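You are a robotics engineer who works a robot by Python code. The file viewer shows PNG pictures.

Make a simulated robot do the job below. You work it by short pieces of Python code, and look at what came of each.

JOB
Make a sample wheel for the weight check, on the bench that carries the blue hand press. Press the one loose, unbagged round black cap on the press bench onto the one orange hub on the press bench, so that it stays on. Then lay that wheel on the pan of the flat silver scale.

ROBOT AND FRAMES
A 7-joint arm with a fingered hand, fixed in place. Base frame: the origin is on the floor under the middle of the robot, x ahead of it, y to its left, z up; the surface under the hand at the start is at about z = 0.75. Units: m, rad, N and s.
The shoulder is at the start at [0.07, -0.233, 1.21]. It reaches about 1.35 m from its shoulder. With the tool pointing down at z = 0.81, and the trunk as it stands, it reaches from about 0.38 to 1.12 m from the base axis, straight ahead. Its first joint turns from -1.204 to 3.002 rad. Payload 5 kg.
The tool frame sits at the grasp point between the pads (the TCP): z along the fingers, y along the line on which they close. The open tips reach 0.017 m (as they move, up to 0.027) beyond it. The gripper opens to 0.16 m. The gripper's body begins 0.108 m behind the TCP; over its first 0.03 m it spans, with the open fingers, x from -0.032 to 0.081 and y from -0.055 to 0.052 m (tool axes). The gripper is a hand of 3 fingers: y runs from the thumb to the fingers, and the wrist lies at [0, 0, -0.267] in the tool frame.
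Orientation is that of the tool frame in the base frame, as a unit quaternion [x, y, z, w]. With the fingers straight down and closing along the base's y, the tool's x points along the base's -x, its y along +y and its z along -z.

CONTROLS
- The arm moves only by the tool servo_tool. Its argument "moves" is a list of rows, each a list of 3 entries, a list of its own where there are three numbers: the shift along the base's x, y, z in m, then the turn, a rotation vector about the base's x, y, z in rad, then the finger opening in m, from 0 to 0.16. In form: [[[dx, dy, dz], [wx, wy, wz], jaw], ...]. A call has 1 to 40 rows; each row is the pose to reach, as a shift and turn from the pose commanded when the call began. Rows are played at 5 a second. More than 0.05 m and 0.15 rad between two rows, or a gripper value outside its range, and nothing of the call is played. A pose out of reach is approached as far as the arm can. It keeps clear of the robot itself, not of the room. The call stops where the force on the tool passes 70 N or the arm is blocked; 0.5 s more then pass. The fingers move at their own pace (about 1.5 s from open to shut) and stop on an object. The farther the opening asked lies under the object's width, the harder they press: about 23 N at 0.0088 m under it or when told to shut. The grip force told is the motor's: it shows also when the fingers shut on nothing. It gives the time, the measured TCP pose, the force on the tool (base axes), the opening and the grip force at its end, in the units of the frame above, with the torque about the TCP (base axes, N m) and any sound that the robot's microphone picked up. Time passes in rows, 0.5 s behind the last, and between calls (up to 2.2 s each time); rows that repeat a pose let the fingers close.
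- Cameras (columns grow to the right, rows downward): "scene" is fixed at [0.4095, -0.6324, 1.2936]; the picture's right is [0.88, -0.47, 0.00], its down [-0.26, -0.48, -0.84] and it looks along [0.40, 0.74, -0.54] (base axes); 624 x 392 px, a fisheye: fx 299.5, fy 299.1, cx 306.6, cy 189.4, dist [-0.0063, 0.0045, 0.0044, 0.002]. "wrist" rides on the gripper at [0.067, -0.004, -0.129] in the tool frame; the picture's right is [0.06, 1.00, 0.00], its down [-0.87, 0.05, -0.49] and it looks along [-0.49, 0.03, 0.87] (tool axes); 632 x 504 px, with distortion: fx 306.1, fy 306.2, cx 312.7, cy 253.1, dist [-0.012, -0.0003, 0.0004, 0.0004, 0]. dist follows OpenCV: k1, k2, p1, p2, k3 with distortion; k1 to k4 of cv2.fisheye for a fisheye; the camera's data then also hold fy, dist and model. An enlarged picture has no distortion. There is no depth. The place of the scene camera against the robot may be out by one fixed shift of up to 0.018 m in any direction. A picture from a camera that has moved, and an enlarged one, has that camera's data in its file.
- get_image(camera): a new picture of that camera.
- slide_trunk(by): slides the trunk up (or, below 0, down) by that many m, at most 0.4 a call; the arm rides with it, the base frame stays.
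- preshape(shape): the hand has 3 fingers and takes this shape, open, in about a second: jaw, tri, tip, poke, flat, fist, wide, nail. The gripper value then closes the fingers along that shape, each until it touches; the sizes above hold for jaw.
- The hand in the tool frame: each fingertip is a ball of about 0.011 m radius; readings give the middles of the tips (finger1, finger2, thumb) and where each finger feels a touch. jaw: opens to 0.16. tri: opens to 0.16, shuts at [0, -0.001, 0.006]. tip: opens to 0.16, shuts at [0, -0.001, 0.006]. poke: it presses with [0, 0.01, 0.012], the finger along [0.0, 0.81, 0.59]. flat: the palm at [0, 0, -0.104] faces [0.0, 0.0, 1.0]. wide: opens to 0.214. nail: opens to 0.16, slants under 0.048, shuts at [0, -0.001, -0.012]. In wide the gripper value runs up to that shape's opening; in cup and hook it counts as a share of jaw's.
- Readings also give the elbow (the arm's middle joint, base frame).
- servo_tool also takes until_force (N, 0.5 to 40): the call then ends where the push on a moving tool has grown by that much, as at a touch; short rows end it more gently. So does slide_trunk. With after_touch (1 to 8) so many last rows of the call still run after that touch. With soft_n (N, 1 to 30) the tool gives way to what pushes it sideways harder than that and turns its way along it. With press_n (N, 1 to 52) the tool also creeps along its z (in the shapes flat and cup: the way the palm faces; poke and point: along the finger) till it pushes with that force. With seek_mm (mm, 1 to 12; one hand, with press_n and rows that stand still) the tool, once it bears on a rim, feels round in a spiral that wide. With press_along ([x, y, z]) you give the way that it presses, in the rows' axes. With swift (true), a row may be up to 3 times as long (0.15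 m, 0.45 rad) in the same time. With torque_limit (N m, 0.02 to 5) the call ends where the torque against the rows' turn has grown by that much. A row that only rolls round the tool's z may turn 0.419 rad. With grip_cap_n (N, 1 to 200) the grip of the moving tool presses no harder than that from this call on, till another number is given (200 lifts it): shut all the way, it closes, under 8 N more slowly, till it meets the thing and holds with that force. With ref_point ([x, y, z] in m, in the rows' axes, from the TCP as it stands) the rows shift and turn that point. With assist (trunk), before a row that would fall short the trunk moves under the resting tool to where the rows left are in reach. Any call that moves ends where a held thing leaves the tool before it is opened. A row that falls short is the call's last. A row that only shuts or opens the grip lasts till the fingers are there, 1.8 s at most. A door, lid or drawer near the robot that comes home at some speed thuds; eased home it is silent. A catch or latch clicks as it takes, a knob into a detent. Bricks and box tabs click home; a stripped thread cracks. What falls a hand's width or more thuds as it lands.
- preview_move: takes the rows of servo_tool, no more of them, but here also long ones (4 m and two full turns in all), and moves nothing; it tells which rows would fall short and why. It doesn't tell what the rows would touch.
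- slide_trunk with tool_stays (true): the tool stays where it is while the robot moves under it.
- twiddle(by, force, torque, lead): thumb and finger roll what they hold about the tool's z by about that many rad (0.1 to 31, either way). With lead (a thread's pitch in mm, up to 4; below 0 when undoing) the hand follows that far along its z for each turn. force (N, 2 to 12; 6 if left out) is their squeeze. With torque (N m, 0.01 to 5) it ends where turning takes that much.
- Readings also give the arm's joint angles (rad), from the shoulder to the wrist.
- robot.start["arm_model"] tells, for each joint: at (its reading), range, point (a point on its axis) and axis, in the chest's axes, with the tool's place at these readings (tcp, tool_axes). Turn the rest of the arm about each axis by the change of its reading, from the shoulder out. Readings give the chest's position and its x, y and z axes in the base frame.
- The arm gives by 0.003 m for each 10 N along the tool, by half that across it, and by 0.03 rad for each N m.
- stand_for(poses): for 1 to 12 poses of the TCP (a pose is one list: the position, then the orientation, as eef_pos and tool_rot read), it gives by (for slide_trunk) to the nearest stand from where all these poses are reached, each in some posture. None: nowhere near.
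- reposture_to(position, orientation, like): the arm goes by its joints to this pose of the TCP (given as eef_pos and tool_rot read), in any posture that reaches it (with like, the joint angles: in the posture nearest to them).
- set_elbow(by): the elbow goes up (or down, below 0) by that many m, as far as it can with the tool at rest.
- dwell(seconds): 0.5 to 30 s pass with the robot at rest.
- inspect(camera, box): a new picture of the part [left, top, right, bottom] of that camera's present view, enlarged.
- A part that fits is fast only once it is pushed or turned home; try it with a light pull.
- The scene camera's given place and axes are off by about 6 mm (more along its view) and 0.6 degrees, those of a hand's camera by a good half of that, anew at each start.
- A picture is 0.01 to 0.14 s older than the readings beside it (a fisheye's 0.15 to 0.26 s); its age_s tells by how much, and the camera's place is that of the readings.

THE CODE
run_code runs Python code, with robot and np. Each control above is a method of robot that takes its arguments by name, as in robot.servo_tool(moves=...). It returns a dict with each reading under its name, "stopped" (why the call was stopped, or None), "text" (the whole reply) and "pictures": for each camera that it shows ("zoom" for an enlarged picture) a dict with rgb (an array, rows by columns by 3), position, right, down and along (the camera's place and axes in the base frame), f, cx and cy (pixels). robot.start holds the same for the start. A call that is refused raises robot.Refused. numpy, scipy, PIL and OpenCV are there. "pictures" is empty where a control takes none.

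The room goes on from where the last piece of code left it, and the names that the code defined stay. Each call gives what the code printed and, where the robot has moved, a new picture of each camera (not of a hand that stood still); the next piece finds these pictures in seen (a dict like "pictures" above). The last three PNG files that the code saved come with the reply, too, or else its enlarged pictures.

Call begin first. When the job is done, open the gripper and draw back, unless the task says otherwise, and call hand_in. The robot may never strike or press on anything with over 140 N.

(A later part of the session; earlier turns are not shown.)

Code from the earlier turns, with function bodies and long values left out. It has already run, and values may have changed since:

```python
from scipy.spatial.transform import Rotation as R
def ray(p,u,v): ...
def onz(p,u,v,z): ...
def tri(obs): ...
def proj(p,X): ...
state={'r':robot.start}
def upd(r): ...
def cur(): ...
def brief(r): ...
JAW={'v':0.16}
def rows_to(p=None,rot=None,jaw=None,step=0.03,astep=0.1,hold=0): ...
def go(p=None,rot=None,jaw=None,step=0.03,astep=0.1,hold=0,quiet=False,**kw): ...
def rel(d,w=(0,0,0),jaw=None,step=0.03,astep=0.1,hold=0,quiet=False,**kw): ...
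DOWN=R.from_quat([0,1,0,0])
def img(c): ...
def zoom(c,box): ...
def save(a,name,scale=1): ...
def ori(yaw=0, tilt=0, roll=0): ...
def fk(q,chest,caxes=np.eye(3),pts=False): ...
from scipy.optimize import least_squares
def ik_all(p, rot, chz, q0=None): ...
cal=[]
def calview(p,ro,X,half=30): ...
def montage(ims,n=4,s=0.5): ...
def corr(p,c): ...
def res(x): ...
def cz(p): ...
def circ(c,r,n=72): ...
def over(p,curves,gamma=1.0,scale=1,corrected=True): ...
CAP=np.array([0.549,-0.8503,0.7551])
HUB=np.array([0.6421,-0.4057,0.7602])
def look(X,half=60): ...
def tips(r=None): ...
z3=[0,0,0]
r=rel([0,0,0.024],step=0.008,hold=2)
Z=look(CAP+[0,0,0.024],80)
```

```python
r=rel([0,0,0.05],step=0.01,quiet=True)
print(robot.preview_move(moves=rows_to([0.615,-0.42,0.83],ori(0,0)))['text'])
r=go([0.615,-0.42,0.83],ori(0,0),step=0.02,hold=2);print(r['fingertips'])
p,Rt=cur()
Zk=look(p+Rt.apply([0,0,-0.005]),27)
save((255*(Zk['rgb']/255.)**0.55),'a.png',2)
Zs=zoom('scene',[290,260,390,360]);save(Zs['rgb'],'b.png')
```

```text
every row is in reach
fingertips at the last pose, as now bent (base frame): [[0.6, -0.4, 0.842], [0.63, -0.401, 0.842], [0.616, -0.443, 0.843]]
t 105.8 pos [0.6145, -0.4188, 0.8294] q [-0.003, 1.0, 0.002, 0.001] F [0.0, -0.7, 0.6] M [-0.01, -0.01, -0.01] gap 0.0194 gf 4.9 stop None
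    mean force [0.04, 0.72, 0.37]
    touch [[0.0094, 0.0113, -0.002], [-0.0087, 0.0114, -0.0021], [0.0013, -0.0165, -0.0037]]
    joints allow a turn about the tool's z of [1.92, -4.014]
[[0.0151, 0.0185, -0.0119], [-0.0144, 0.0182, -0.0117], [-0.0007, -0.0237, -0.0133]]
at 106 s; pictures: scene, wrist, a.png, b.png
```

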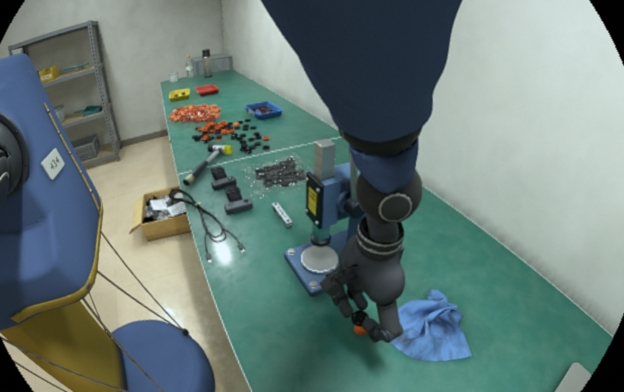

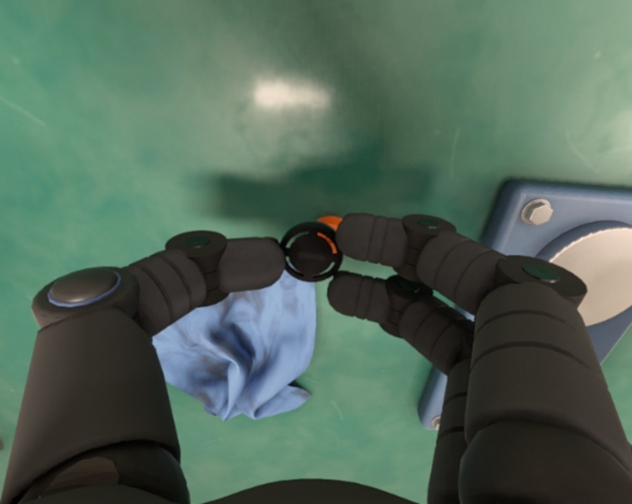

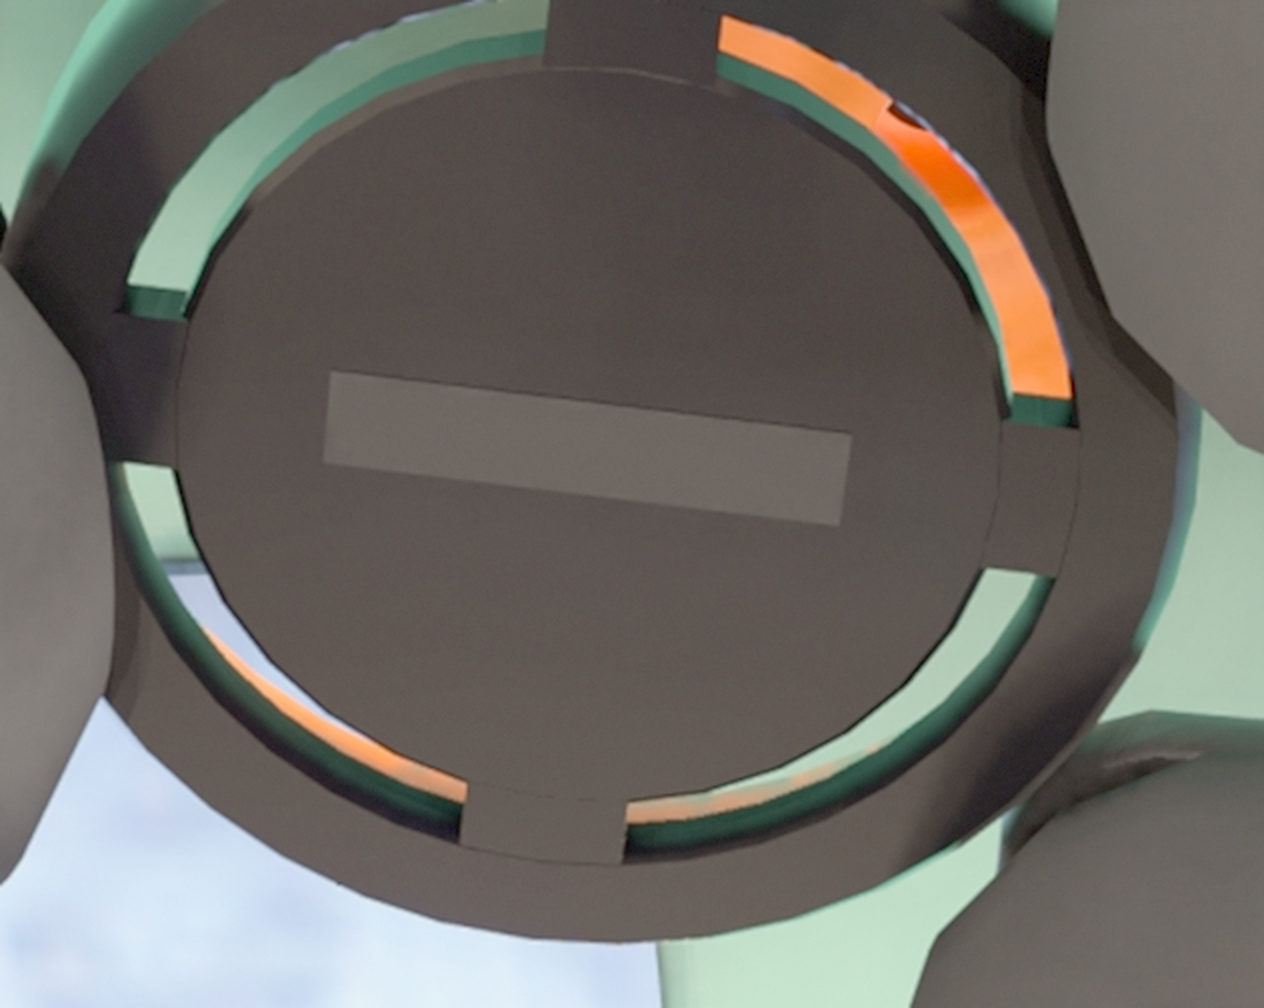

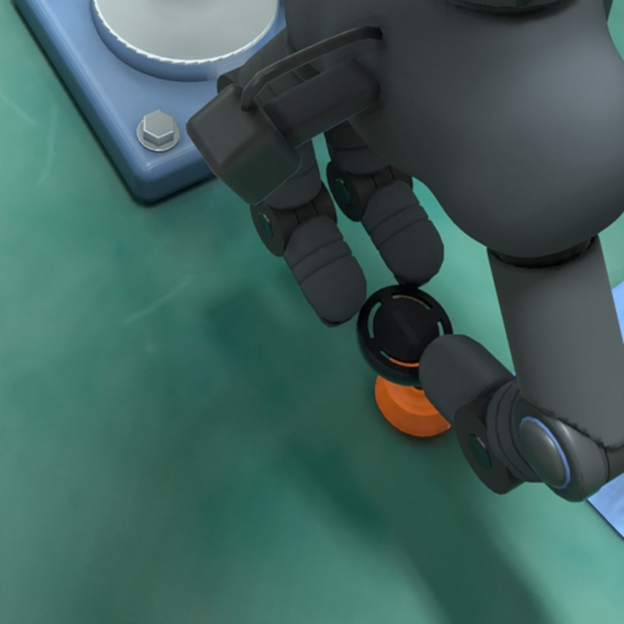

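```python
P6=cz(cal[6]['Z'])
lab=np.array([onz(P6,u-632,v,0.7556) for u,v in [(1026,245),(1057,246),(1043,389),(1012,388)]])
rib=np.array([onz(P6,u-632,v,0.7556) for u,v in [(1019,201),(1072,203),(1157,301),(1153,349),(1047,428),(1000,425),(912,334),(914,285)]])
c=rib.mean(0);print('label',np.linalg.norm(lab-np.roll(lab,1,0),axis=1),'ri',np.linalg.norm(rib-c,axis=1),'w',np.linalg.norm(rib[::2]-rib[1::2],axis=1))
ri=np.linalg.norm(rib-c,axis=1).mean();hw=np.linalg.norm(rib[::2]-rib[1::2],axis=1).mean()/2
a=np.sqrt(ri**2-hw**2)
def capfit(Z,ribpx,labpx,p,Rt):
    Pc=cz(Z)
    # model: x along label (picture right), y picture up
    M=np.array([[-hw,a,0],[hw,a,0],[a,hw,0],[a,-hw,0],[hw,-a,0],[-hw,-a,0],[-a,-hw,0],[-a,hw,0]])
    L=np.array([[-1,1,0],[1,1,0],[1,-1,0],[-1,-1,0]])
    def f(x):
        Rm=R.from_rotvec([x[3],x[4],0])*R.from_euler('z',x[5])
        X=x[:3]+Rm.apply(np.r_[M,L*[x[6],x[7],0]])
        return (proj(Pc,X)-np.r_[ribpx,labpx]).ravel()
    s=least_squares(f,np.r_[p+[0,0,0.006],0,0,np.pi/2,0.0065,0.0013],x_scale=0.01)
    print('centre',s.x[:3],'in tool',Rt.inv().apply(s.x[:3]-p),'tilt deg',np.degrees(s.x[3:6]),s.x[6:],'rms',s.fun.std())
    return s.x
ribpx=np.array([(544,66),(717,84),(1003,421),(986,568),(627,801),(468,783),(174,467),(187,318)])/2-0.25
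labpx=np.array([(331,371),(851,434),(839,525),(324,463)])/2-0.25
x=capfit(Zk,ribpx,labpx,*cur())
```

```text
label [0.0129 0.0025 0.0129 0.0026] ri [0.0103 0.0104 0.0103 0.0104 0.0104 0.0104 0.0103 0.0104] w [0.0043 0.0043 0.0041 0.0044]
centre [ 0.6126 -0.4202  0.8347] in tool [ 0.0019 -0.0013 -0.0053] tilt deg [ 3.6316 -1.3981 88.0798] [0.0064 0.0013] rms 1.1428952660914755
at 106 s; pictures: none, as the robot has not moved
```

```python
ROT=R.from_rotvec(np.radians([-3.2,1.0,0]))*DOWN
r=go([0.675,-0.4045,0.80],ROT,step=0.015,quiet=True)
r=go([0.675,-0.4045,0.773],ROT,step=0.01,hold=3)
p,Rt=cur()
Zk=look(p+Rt.apply([0.0019,-0.0013,-0.0053]),36);Zu=look(HUB,36)
save((255*(Zk['rgb']/255.)**0.55),'a.png',2)
save(over(Zu,[circ(HUB,0.0125),circ(HUB-[0,0,0.01],0.01475),circ(HUB,0.003,24)],1,2),'b.png')
```

```text
t 108.4 pos [0.6757, -0.4049, 0.7735] q [-0.001, 1.0, -0.029, -0.01] F [0.3, -0.1, -1.2] M [0.01, -0.01, -0.02] gap 0.0187 gf 4.5 stop None
    mean force [0.59, 0.08, -0.07]
    touch [[0.0091, 0.0115, -0.0024], [-0.0094, 0.0115, -0.0013], [0.0009, -0.0161, -0.0027]]
    joints allow a turn about the tool's z of [1.92, -4.014]
at 108 s; pictures: scene, wrist, a.png, b.png
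```

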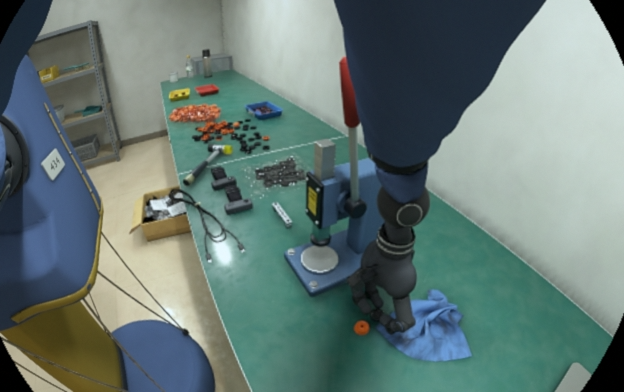

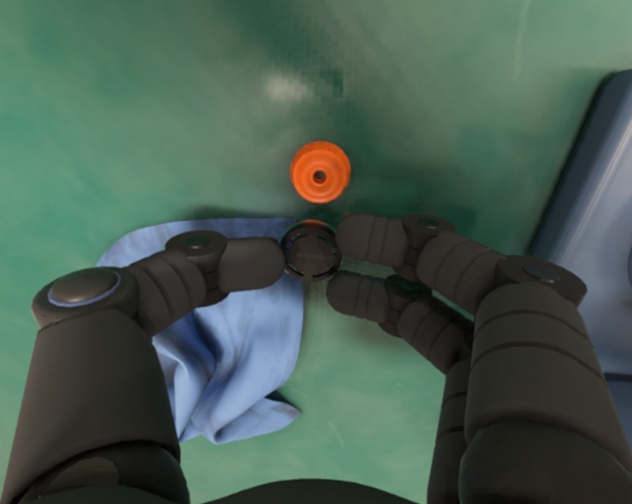

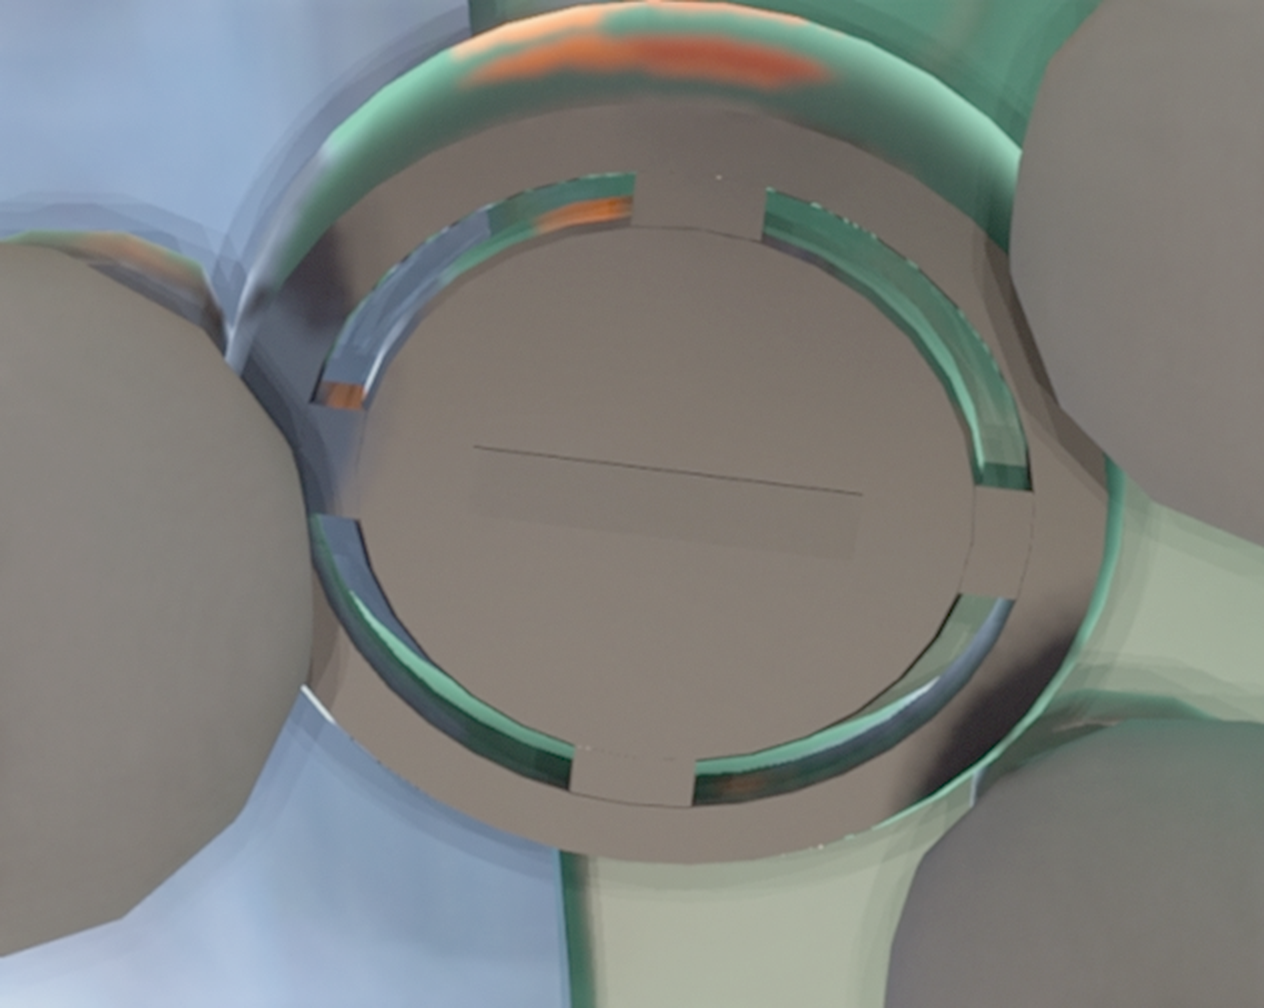

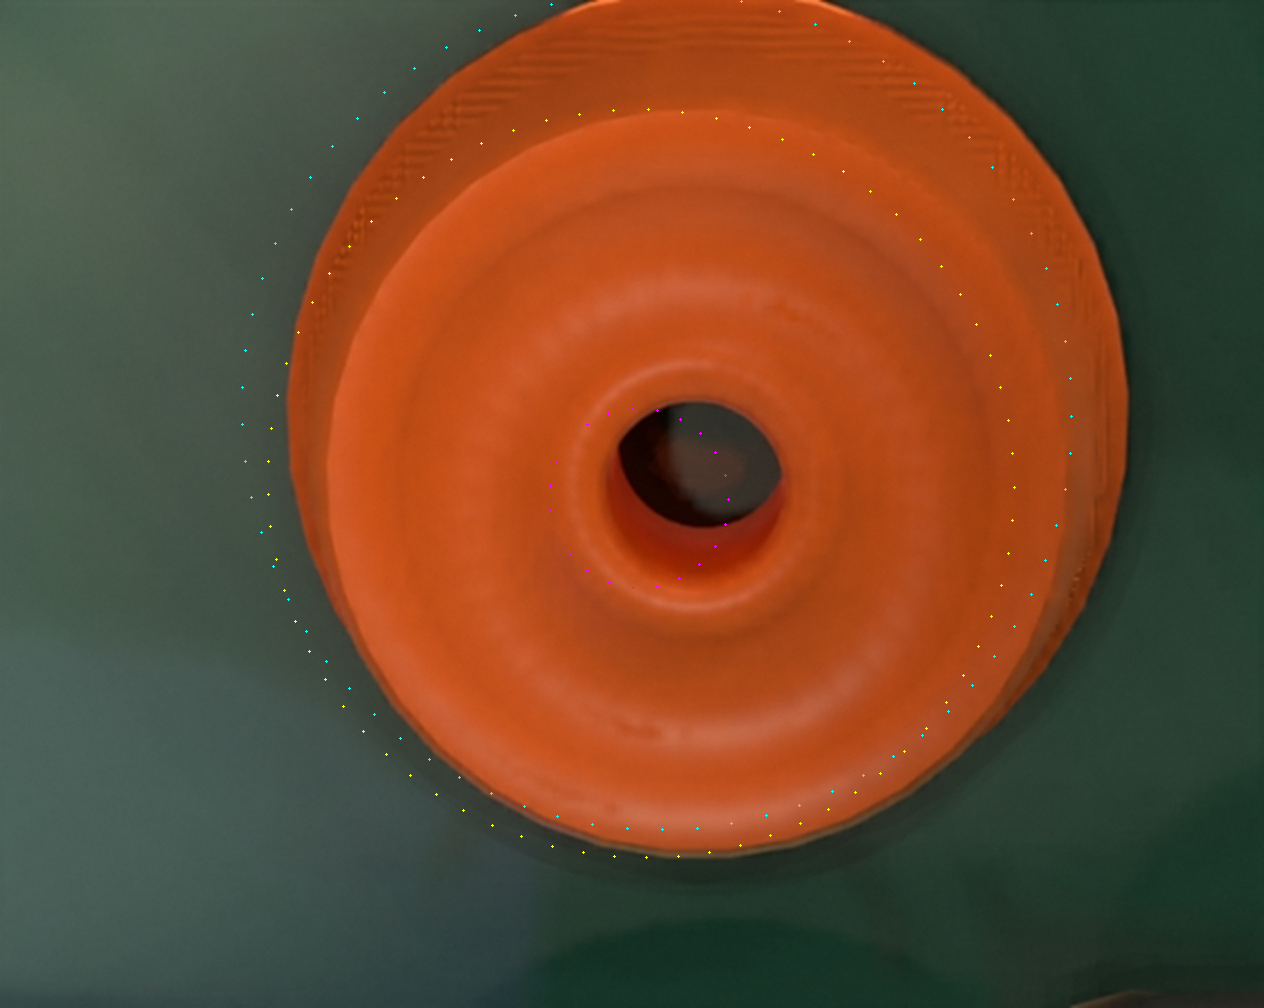

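```python
def fitcirc(Z,px,z,r=None):
    P=np.array([onz(cz(Z),u,v,z) for u,v in px])
    f=lambda x:np.linalg.norm(P[:,:2]-x[:2],axis=1)-(x[2] if r is None else r)
    s=least_squares(f,np.r_[P[:,:2].mean(0),0.012],x_scale=0.01);return np.r_[s.x[:2],z],s.x[2],s.fun.std()
h2=lambda L:np.array(L)/2-0.25
print('top',fitcirc(Zu,h2([(329,470),(697,110),(1066,480),(697,851),(440,212),(440,752)]),0.7595))
print('bot',fitcirc(Zu,h2([(288,400),(1129,400),(400,122),(1000,105),(310,550),(1110,530),(600,0),(810,0)]),0.750))
print('bore',onz(cz(Zu),693/2,491/2,0.7595))
ribpx=h2([(632,226),(762,241),(975,486),(962,594),(695,761),(574,746),(358,520),(365,410)])
labpx=h2([(474,446),(862,494),(854,560),(468,513)])
x=capfit(Zk,ribpx,labpx,*cur())
```

```text
top (array([ 0.6421, -0.4039,  0.7595]), np.float64(0.012434739974228434), np.float64(6.301457384126162e-05))
bot (array([ 0.642 , -0.4039,  0.75  ]), np.float64(0.014943837284426833), np.float64(3.2245667641101245e-05))
bore [ 0.6419 -0.4039  0.7595]
centre [ 0.6741 -0.4049  0.7783] in tool [ 0.0017 -0.0003 -0.0048] tilt deg [-0.1898  2.6176 87.4573] [0.0065 0.0013] rms 0.4926456298191313
at 108 s; pictures: none, as the robot has not moved
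```

```python
HUB=np.array([0.642,-0.4039,0.7595])
r=rel([-0.0321,0.001,0],w=np.radians([0,-1,0]),step=0.008,quiet=True)
r=rel([0,0,-0.009],step=0.003,hold=3)
p,Rt=cur()
Zk=look(p+Rt.apply([0.0017,-0.0005,-0.003]),40)
save(over(Zk,[circ([*HUB[:2],p[2]+0.005],0.01035),circ(HUB-[0,0,0.0095],0.01494)],0.55,2),'a.png')
Zs=zoom('scene',[330,295,395,360]);save(255*(Zs['rgb']/255.)**0.7,'b.png')
```

```text
t 111.1 pos [0.6452, -0.4031, 0.7633] q [0.001, 1.0, -0.029, 0.0] F [0.6, -0.1, 0.3] M [-0.01, 0.02, -0.02] gap 0.0191 gf 5.4 stop None
    mean force [-0.05, 0.12, -0.12]
    touch [[0.0088, 0.0117, -0.0018], [-0.0089, 0.0108, -0.0021], [0.0011, -0.0156, -0.0023]]
    joints allow a turn about the tool's z of [1.92, -4.014]
at 111 s; pictures: scene, wrist, a.png, b.png
```

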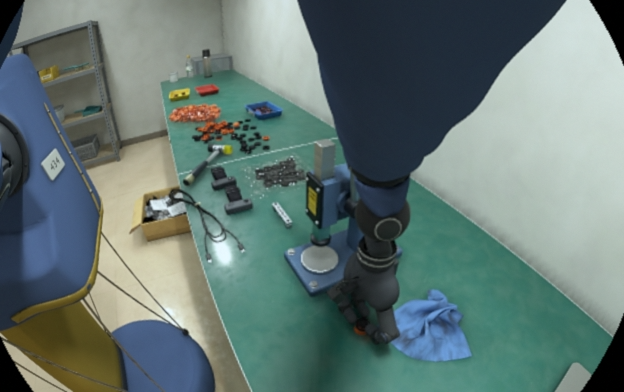

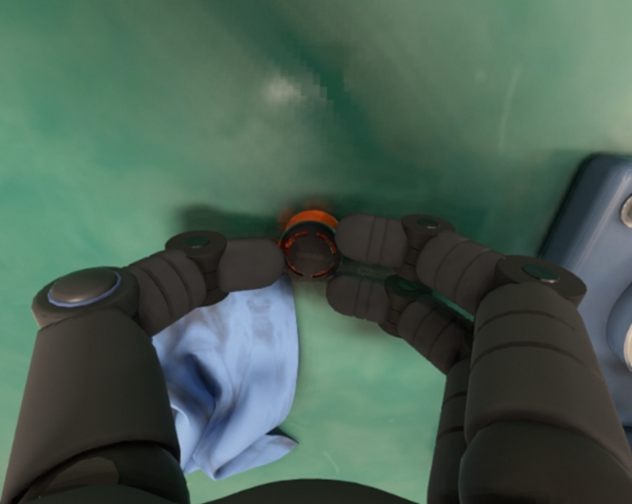

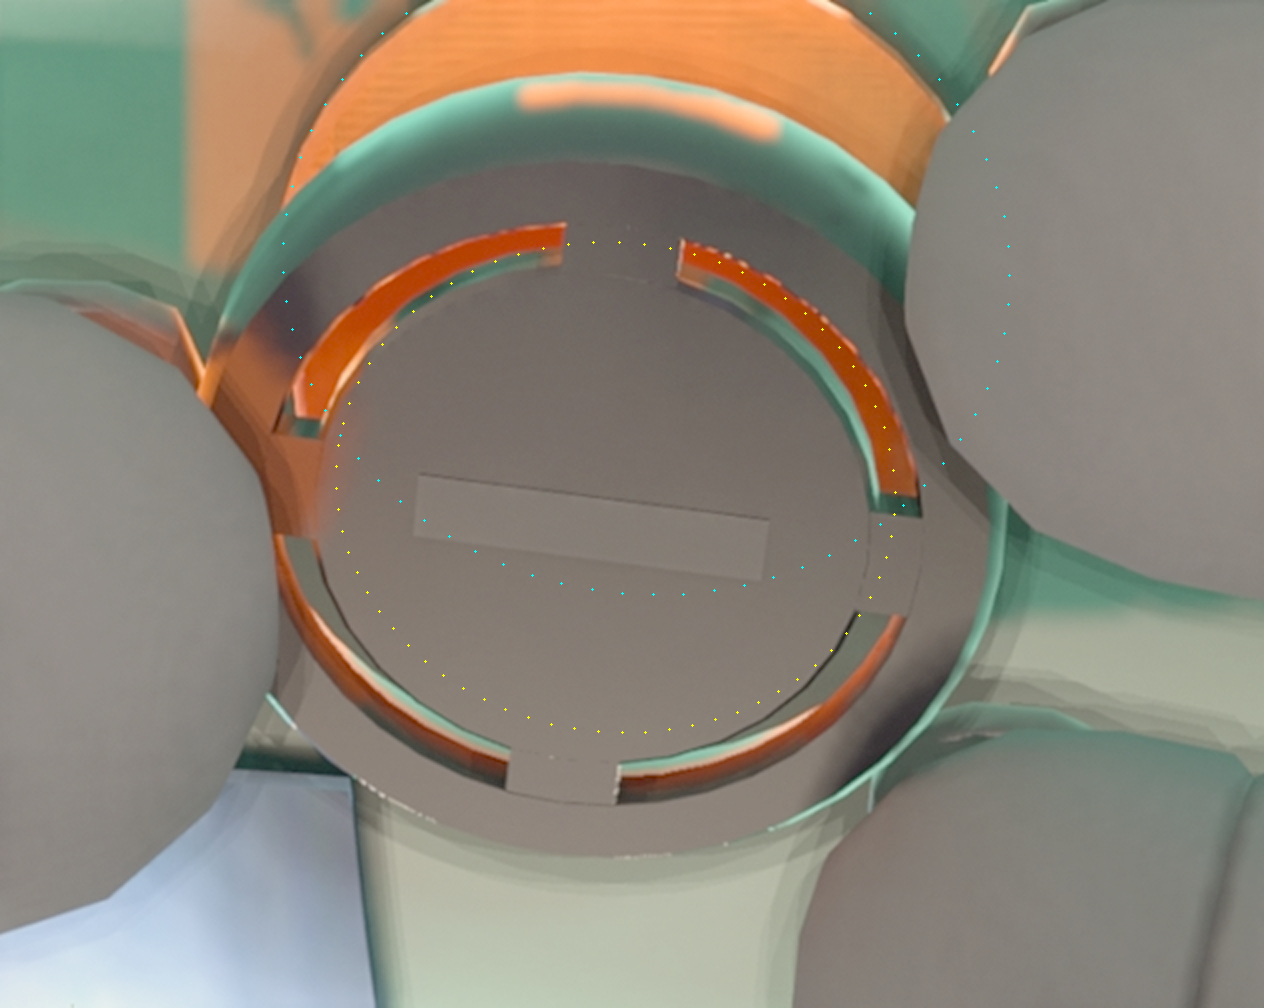

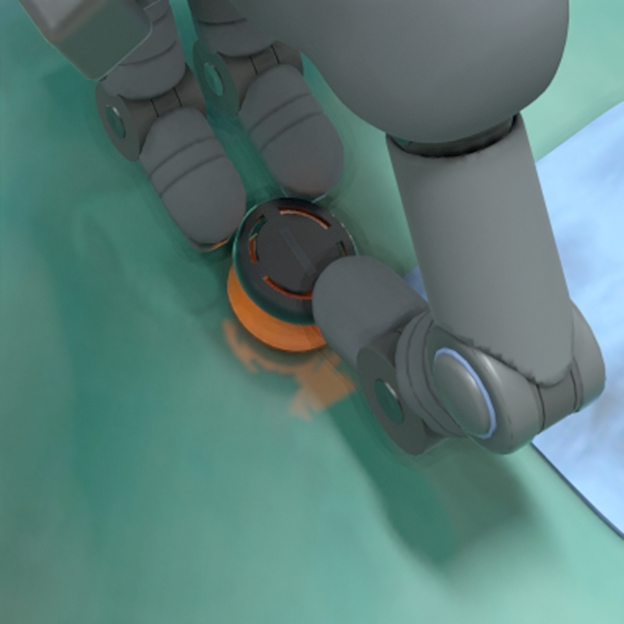

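```python
r=rel([-0.0009,0.0004,0],hold=2,quiet=True)
r=rel([0,0,-0.008],step=0.001,until_force=1.5)
r=upd(robot.dwell(seconds=0.8));brief(r)
p,Rt=cur()
Zk=look(p+Rt.apply([0.0017,-0.0005,0.000]),44)
save(over(Zk,[circ([*HUB[:2],p[2]+0.005],0.01035),circ(HUB-[0,0,0.0095],0.01494)],0.55,2),'a.png')
Zs=zoom('scene',[330,295,395,360]);save(255*(Zs['rgb']/255.)**0.7,'b.png')
```

```text
t 114.0 pos [0.6429, -0.404, 0.7579] q [0.001, 1.0, -0.029, 0.0] F [0.0, -0.1, -0.2] M [0.02, 0.01, 0.01] gap 0.0189 gf 4.8 stop stopped in row 8: the force on the tool changed by as much as was asked; the commanded pose now lies on the row's line, as far along as the tool got
    touch [[0.0094, 0.0121, -0.0016], [-0.0095, 0.0116, -0.0018], [0.0013, -0.0165, -0.0031]]
    joints allow a turn about the tool's z of [1.92, -4.014]
    stopped in row 8 the force on the tool changed by as much as was asked; the commanded pose now lies on the row's line, as far along as the tool got
t 114.8 pos [0.6428, -0.4039, 0.7579] q [0.001, 1.0, -0.029, 0.0] F [-0.1, -0.1, 0.3] M [-0.04, -0.01, 0.08] gap 0.0189 gf 5.5 stop None
    mean force [-0.08, -0.16, -0.05]
    touch [[0.0093, 0.0115, -0.0016], [-0.0086, 0.0103, -0.0024], [0.0003, -0.0164, -0.0031]]
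at 115 s; pictures: scene, wrist, a.png, b.png
```

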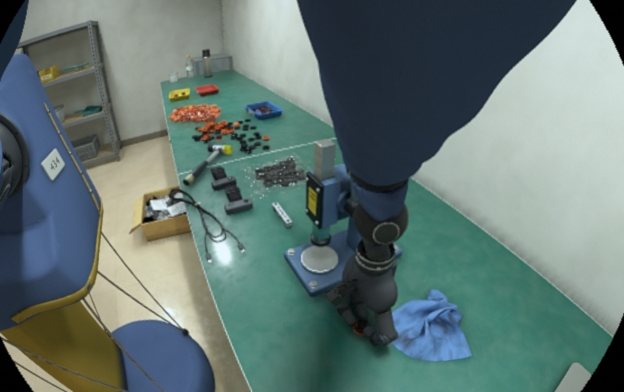

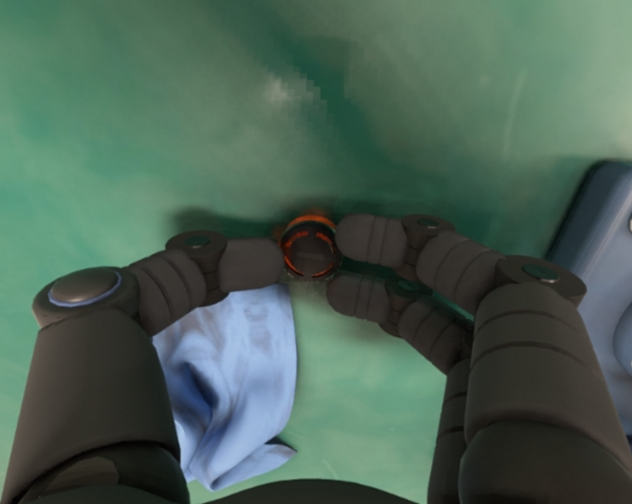

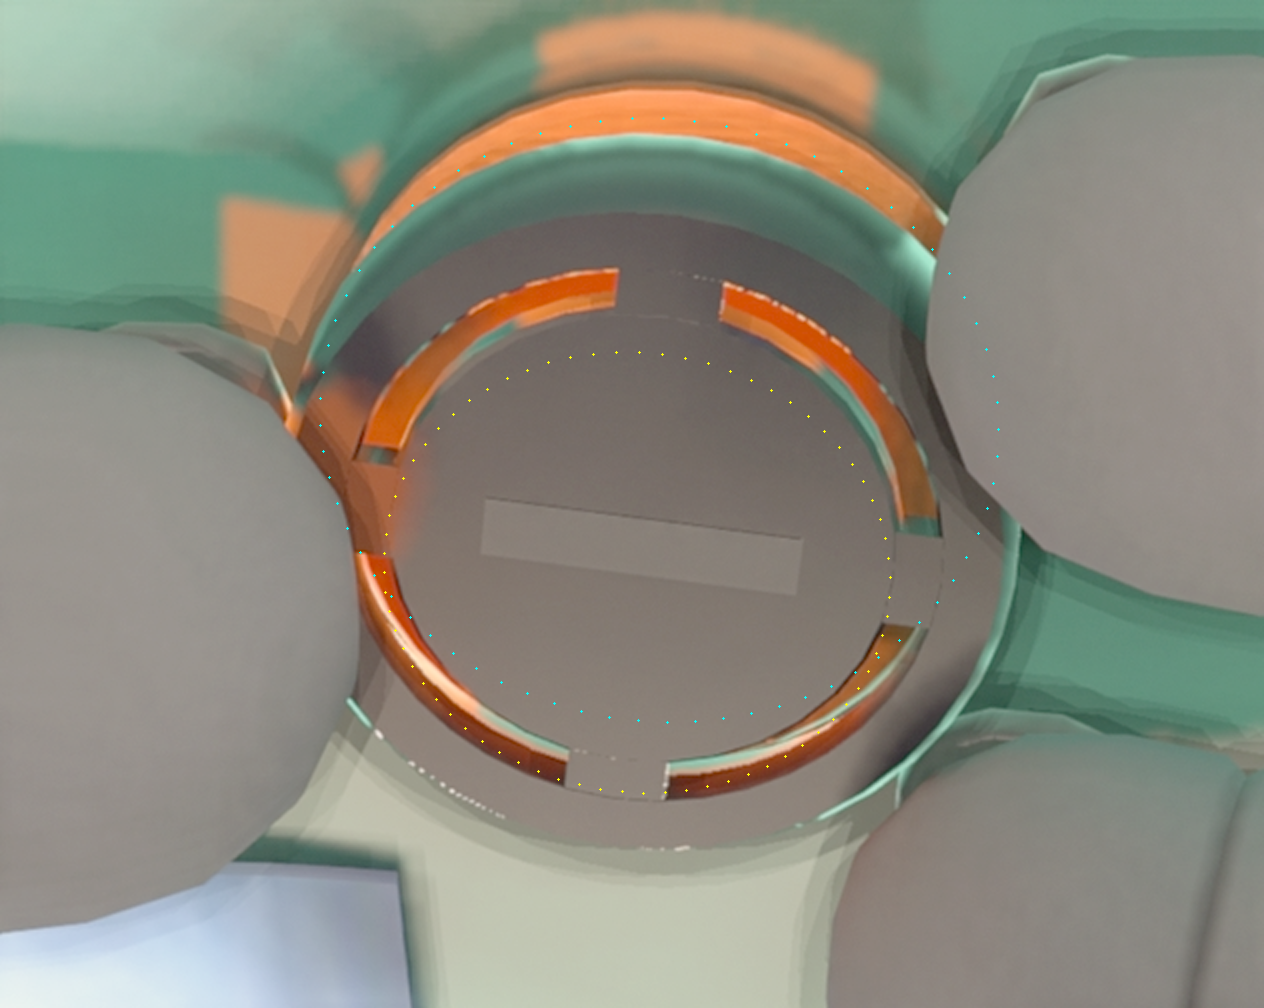

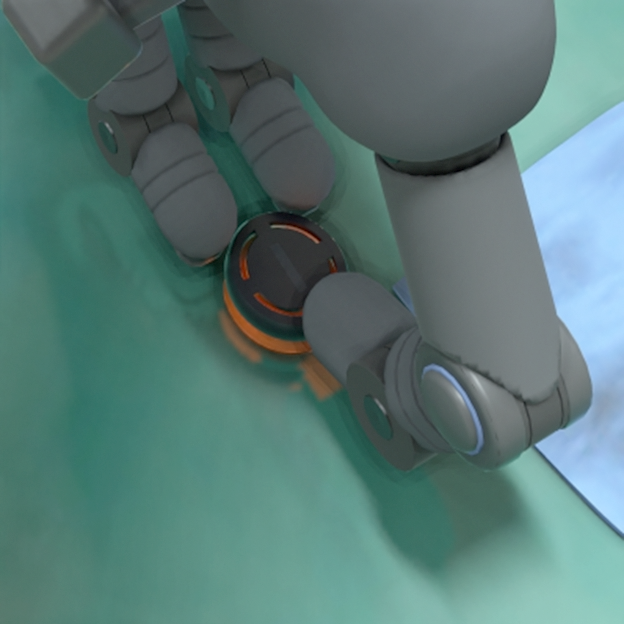

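```python
for n in (2,4):
    r=upd(robot.servo_tool(moves=[[z3,z3,0.0]]*6,press_n=n));brief(r)
p,Rt=cur()
Zk=look(p+Rt.apply([0.0017,-0.0005,0.000]),44)
save(over(Zk,[circ([*HUB[:2],p[2]+0.005],0.01035),circ(HUB-[0,0,0.0095],0.01494)],0.55,2),'a.png')
Zs=zoom('scene',[330,295,395,360]);save(255*(Zs['rgb']/255.)**0.7,'b.png')
```

```text
t 116.2 pos [0.6432, -0.4038, 0.7578] q [0.001, 1.0, -0.029, 0.0] F [-1.1, 0.3, 1.8] M [-0.02, -0.01, 0.0] gap 0.019 gf 4.6 stop None
    mean force [0.07, -0.11, 1.74]
    touch [[0.0091, 0.0122, -0.002], [-0.0095, 0.0116, -0.0019], [0.0006, -0.0155, -0.0028]]
    joints allow a turn about the tool's z of [1.92, -4.014]
t 117.6 pos [0.6433, -0.4039, 0.7576] q [0.001, 1.0, -0.029, 0.0] F [-0.1, 0.4, 4.1] M [-0.01, 0.0, 0.0] gap 0.0187 gf 4.9 stop None
    mean force [-0.02, 0.37, 4.07]
    touch [[0.0091, 0.0122, -0.0025], [-0.0086, 0.0114, -0.0026], [0.001, -0.0155, -0.0033]]
    joints allow a turn about the tool's z of [1.92, -4.014]
at 118 s; pictures: scene, wrist, a.png, b.png
```

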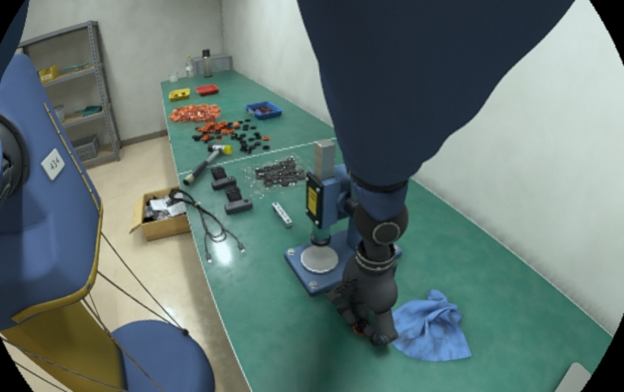

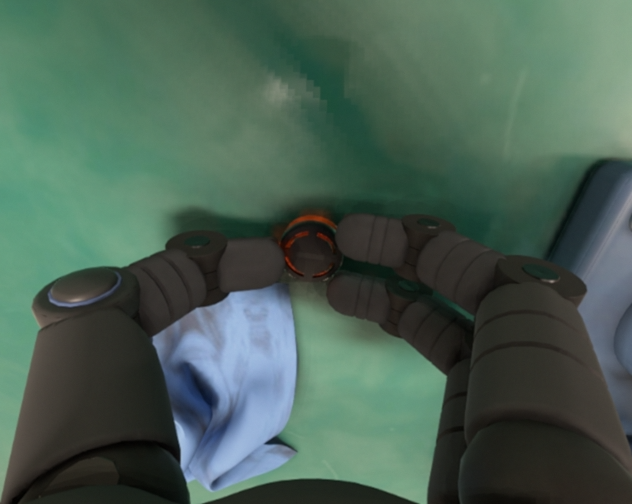

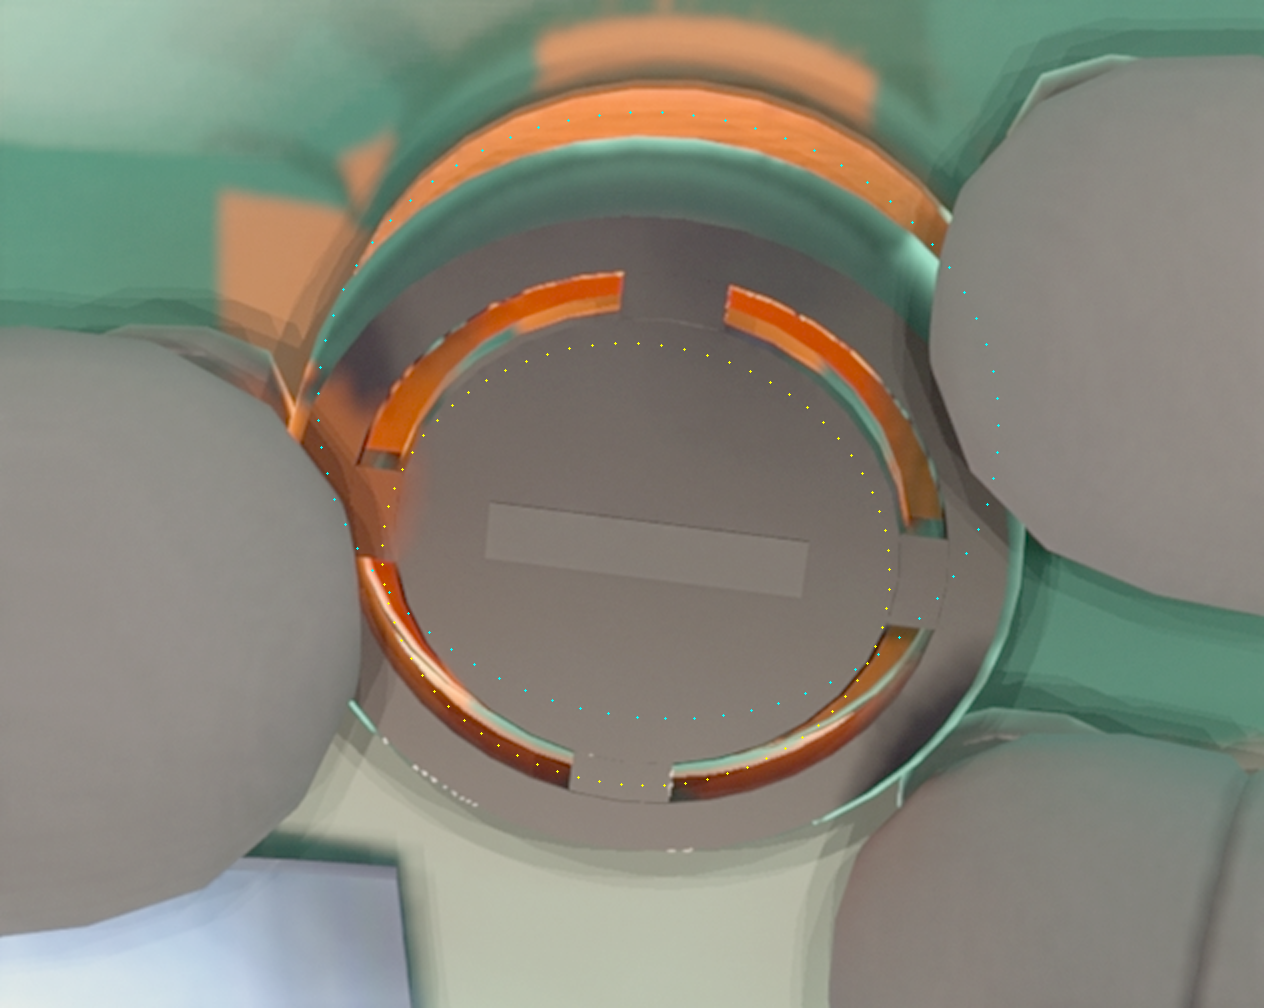

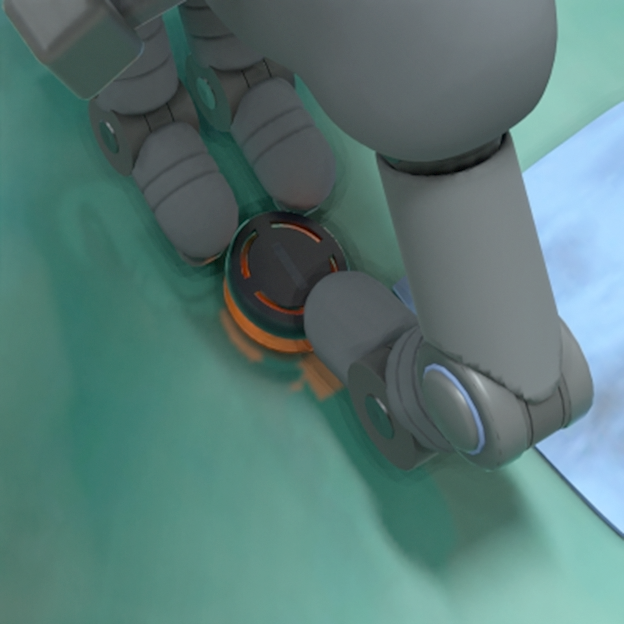

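```python
r=rel([0,0,0.007],step=0.002,hold=2)
p,Rt=cur()
Zk=look(p+Rt.apply([0.0017,-0.0005,0.003]),50)
save(over(Zk,[circ([*HUB[:2],p[2]+0.005],0.01035),circ(HUB-[0,0,0.0095],0.01494)],0.55,1),'a.png')
Zs=zoom('scene',[330,295,395,360]);save(255*(Zs['rgb']/255.)**0.7,'b.png')
```

```text
t 118.9 pos [0.6422, -0.4028, 0.764] q [0.001, 1.0, -0.029, 0.0] F [0.1, 0.1, 0.3] M [-0.01, 0.0, -0.02] gap 0.0188 gf 4.7 stop None
    mean force [0.09, -0.16, -0.1]
    touch [[0.0091, 0.0122, -0.0028], [-0.0089, 0.0112, -0.0013], [-0.0004, -0.0161, -0.0021]]
    joints allow a turn about the tool's z of [1.92, -4.014]
at 119 s; pictures: scene, wrist, a.png, b.png
```

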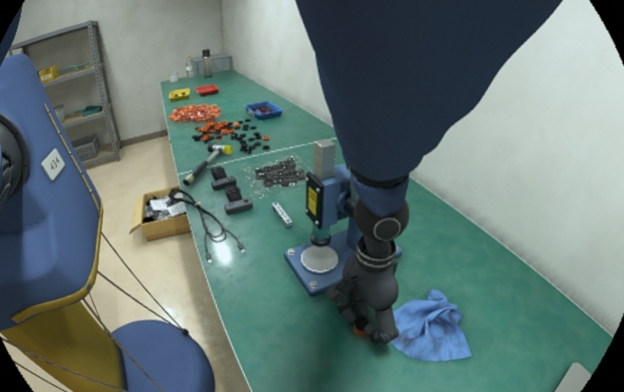

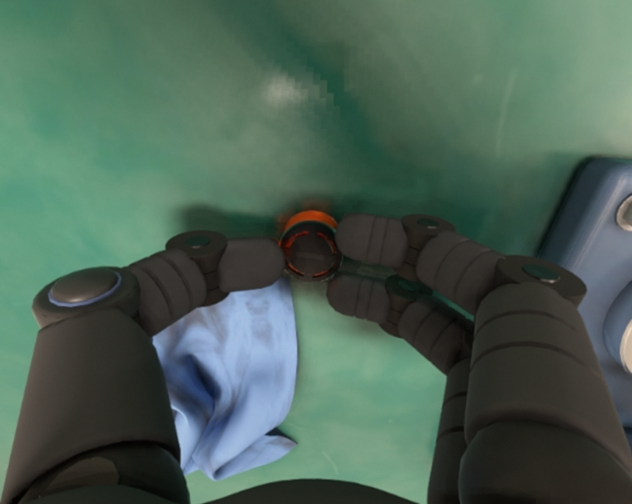

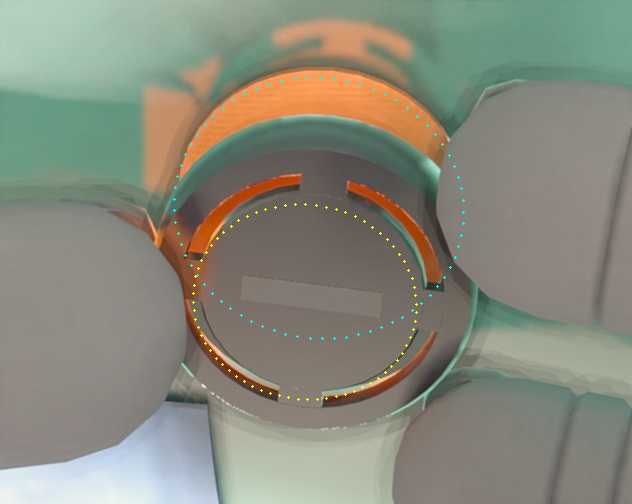

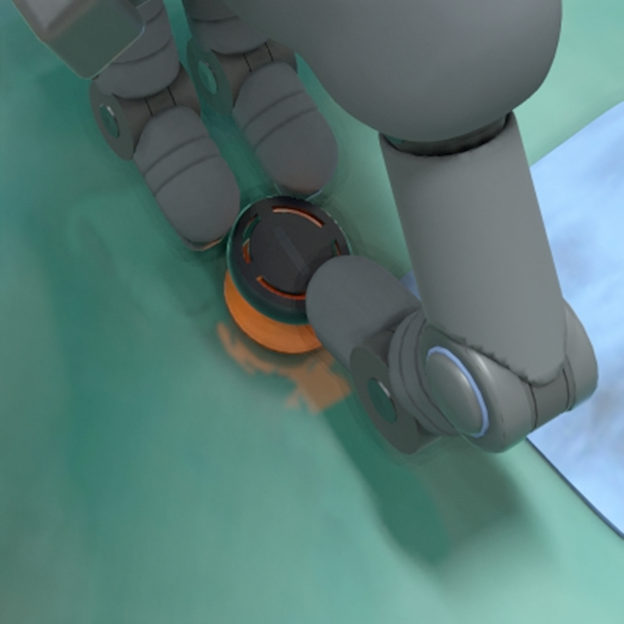

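```python
r=rel([0,0,-0.010],step=0.001,until_force=1.5)
r=rel([0,0,0],jaw=0.026,hold=2,quiet=True)
r=rel([0,0,0],jaw=0.04,hold=2,quiet=True)
r=rel([0,0,0.04],step=0.008,quiet=True)
r=go([0.66,-0.42,0.83],ori(0,10),jaw=0.10,quiet=True)
r=go([0.62,-0.42,0.80],ori(10,35),hold=2)
Zt=look(HUB,36)
save(over(Zt,[circ([*HUB[:2],0.7645],0.01035),circ(HUB-[0,0,0.0095],0.01494)],0.55,2),'a.png')
```

```text
t 121.1 pos [0.6423, -0.4046, 0.7583] q [0.001, 1.0, -0.029, 0.0] F [0.5, 0.1, 0.1] M [0.0, 0.02, -0.02] gap 0.0188 gf 5.7 stop stopped in row 8: the force on the tool changed by as much as was asked; the commanded pose now lies on the row's line, as far along as the tool got
    touch [[0.0085, 0.012, -0.0021], [-0.0095, 0.011, -0.0014], [0.0007, -0.0155, -0.0032]]
    joints allow a turn about the tool's z of [1.92, -4.014]
    stopped in row 8 the force on the tool changed by as much as was asked; the commanded pose now lies on the row's line, as far along as the tool got
t 127.8 pos [0.6197, -0.4202, 0.8002] q [-0.083, 0.95, 0.025, 0.299] F [0.1, 1.1, -1.0] M [0.01, 0.01, -0.01] gap 0.0983 gf 0.1 stop None
    mean force [-0.01, -0.12, 0.2]
    joints allow a turn about the tool's z of [2.443, -3.491]
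at 128 s; pictures: scene, wrist, a.png
```

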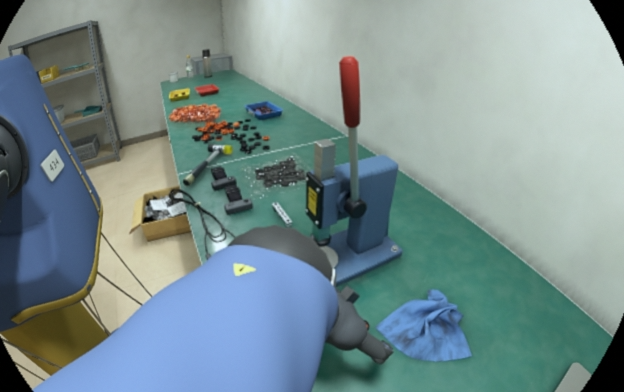

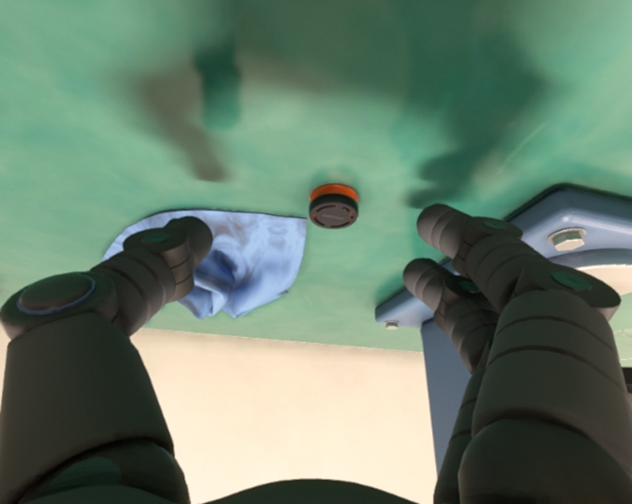

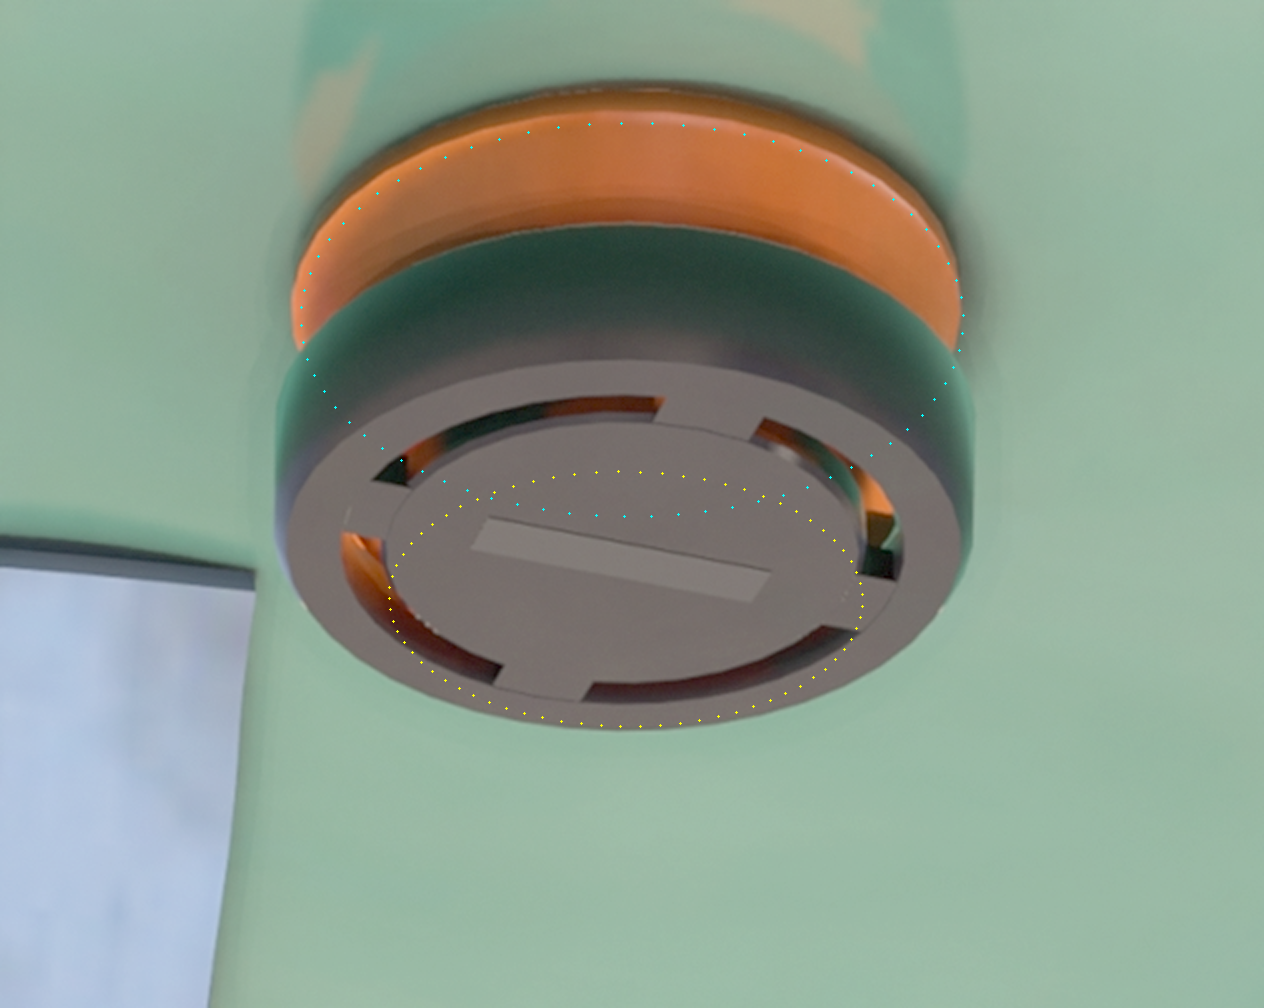

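```python
def stackfit(Z,botpx,toppx,z0,rt=0.01035):
    c,rb,e=fitcirc(Z,botpx,z0,0.01494)
    def f(x):
        P=np.array([onz(cz(Z),u,v,x[0]) for u,v in toppx]);return np.linalg.norm(P[:,:2]-c[:2],axis=1)-rt
    s=least_squares(f,[z0+0.014],x_scale=0.01)
    print('base',c,e,'height',s.x[0]-z0,s.fun.std());return c,s.x[0]
stackfit(Zt,h2([(630,88),(480,108),(780,110),(345,188),(915,190)]),h2([(653,420),(751,440),(860,574),(822,626),(594,682),(503,664),(383,538),(410,486)]),0.750)
r=go([0.62,-0.46,0.86],ori(10,0),quiet=True)
r=upd(robot.preshape(shape='poke'));print(r['text'])
Zs=zoom('scene',[330,230,460,360])
```

```text
base [ 0.6399 -0.4046  0.75  ] 0.000110940845617993 height 0.013471888004529142 3.2748229629344875e-05
time_s: 131.3
eef_pos: [0.6185, -0.4611, 0.8606]
tool_rot: [-0.085, 0.996, 0.002, 0.0]
wrist_force: [0.2, 1.0, 0.3]
moment: [0.0, 0.03, 0.01]
finger_gap: 0.0
finger_force: 0.0
shape: poke
fingertips: [[0.0147, 0.0237, -0.0187], [-0.0146, 0.0234, -0.019], [0.0002, 0.0299, -0.0156]]
joint angles: [-0.597, 2.243, 0.346, 2.107, -0.986, 0.284, 0.771]
elbow: [0.3036, -0.6643, 1.434]
trunk travel left (down, up): [-0.549, 0.391]
chest position: [0.0044, -0.0066, 1.1572]
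chest axes: [[1.0, 0.0, -0.0033], [0.0, 1.0, 0.0051], [0.0033, -0.0051, 1.0]]
at 131 s; pictures: scene, wrist, 209_zoom.png
```

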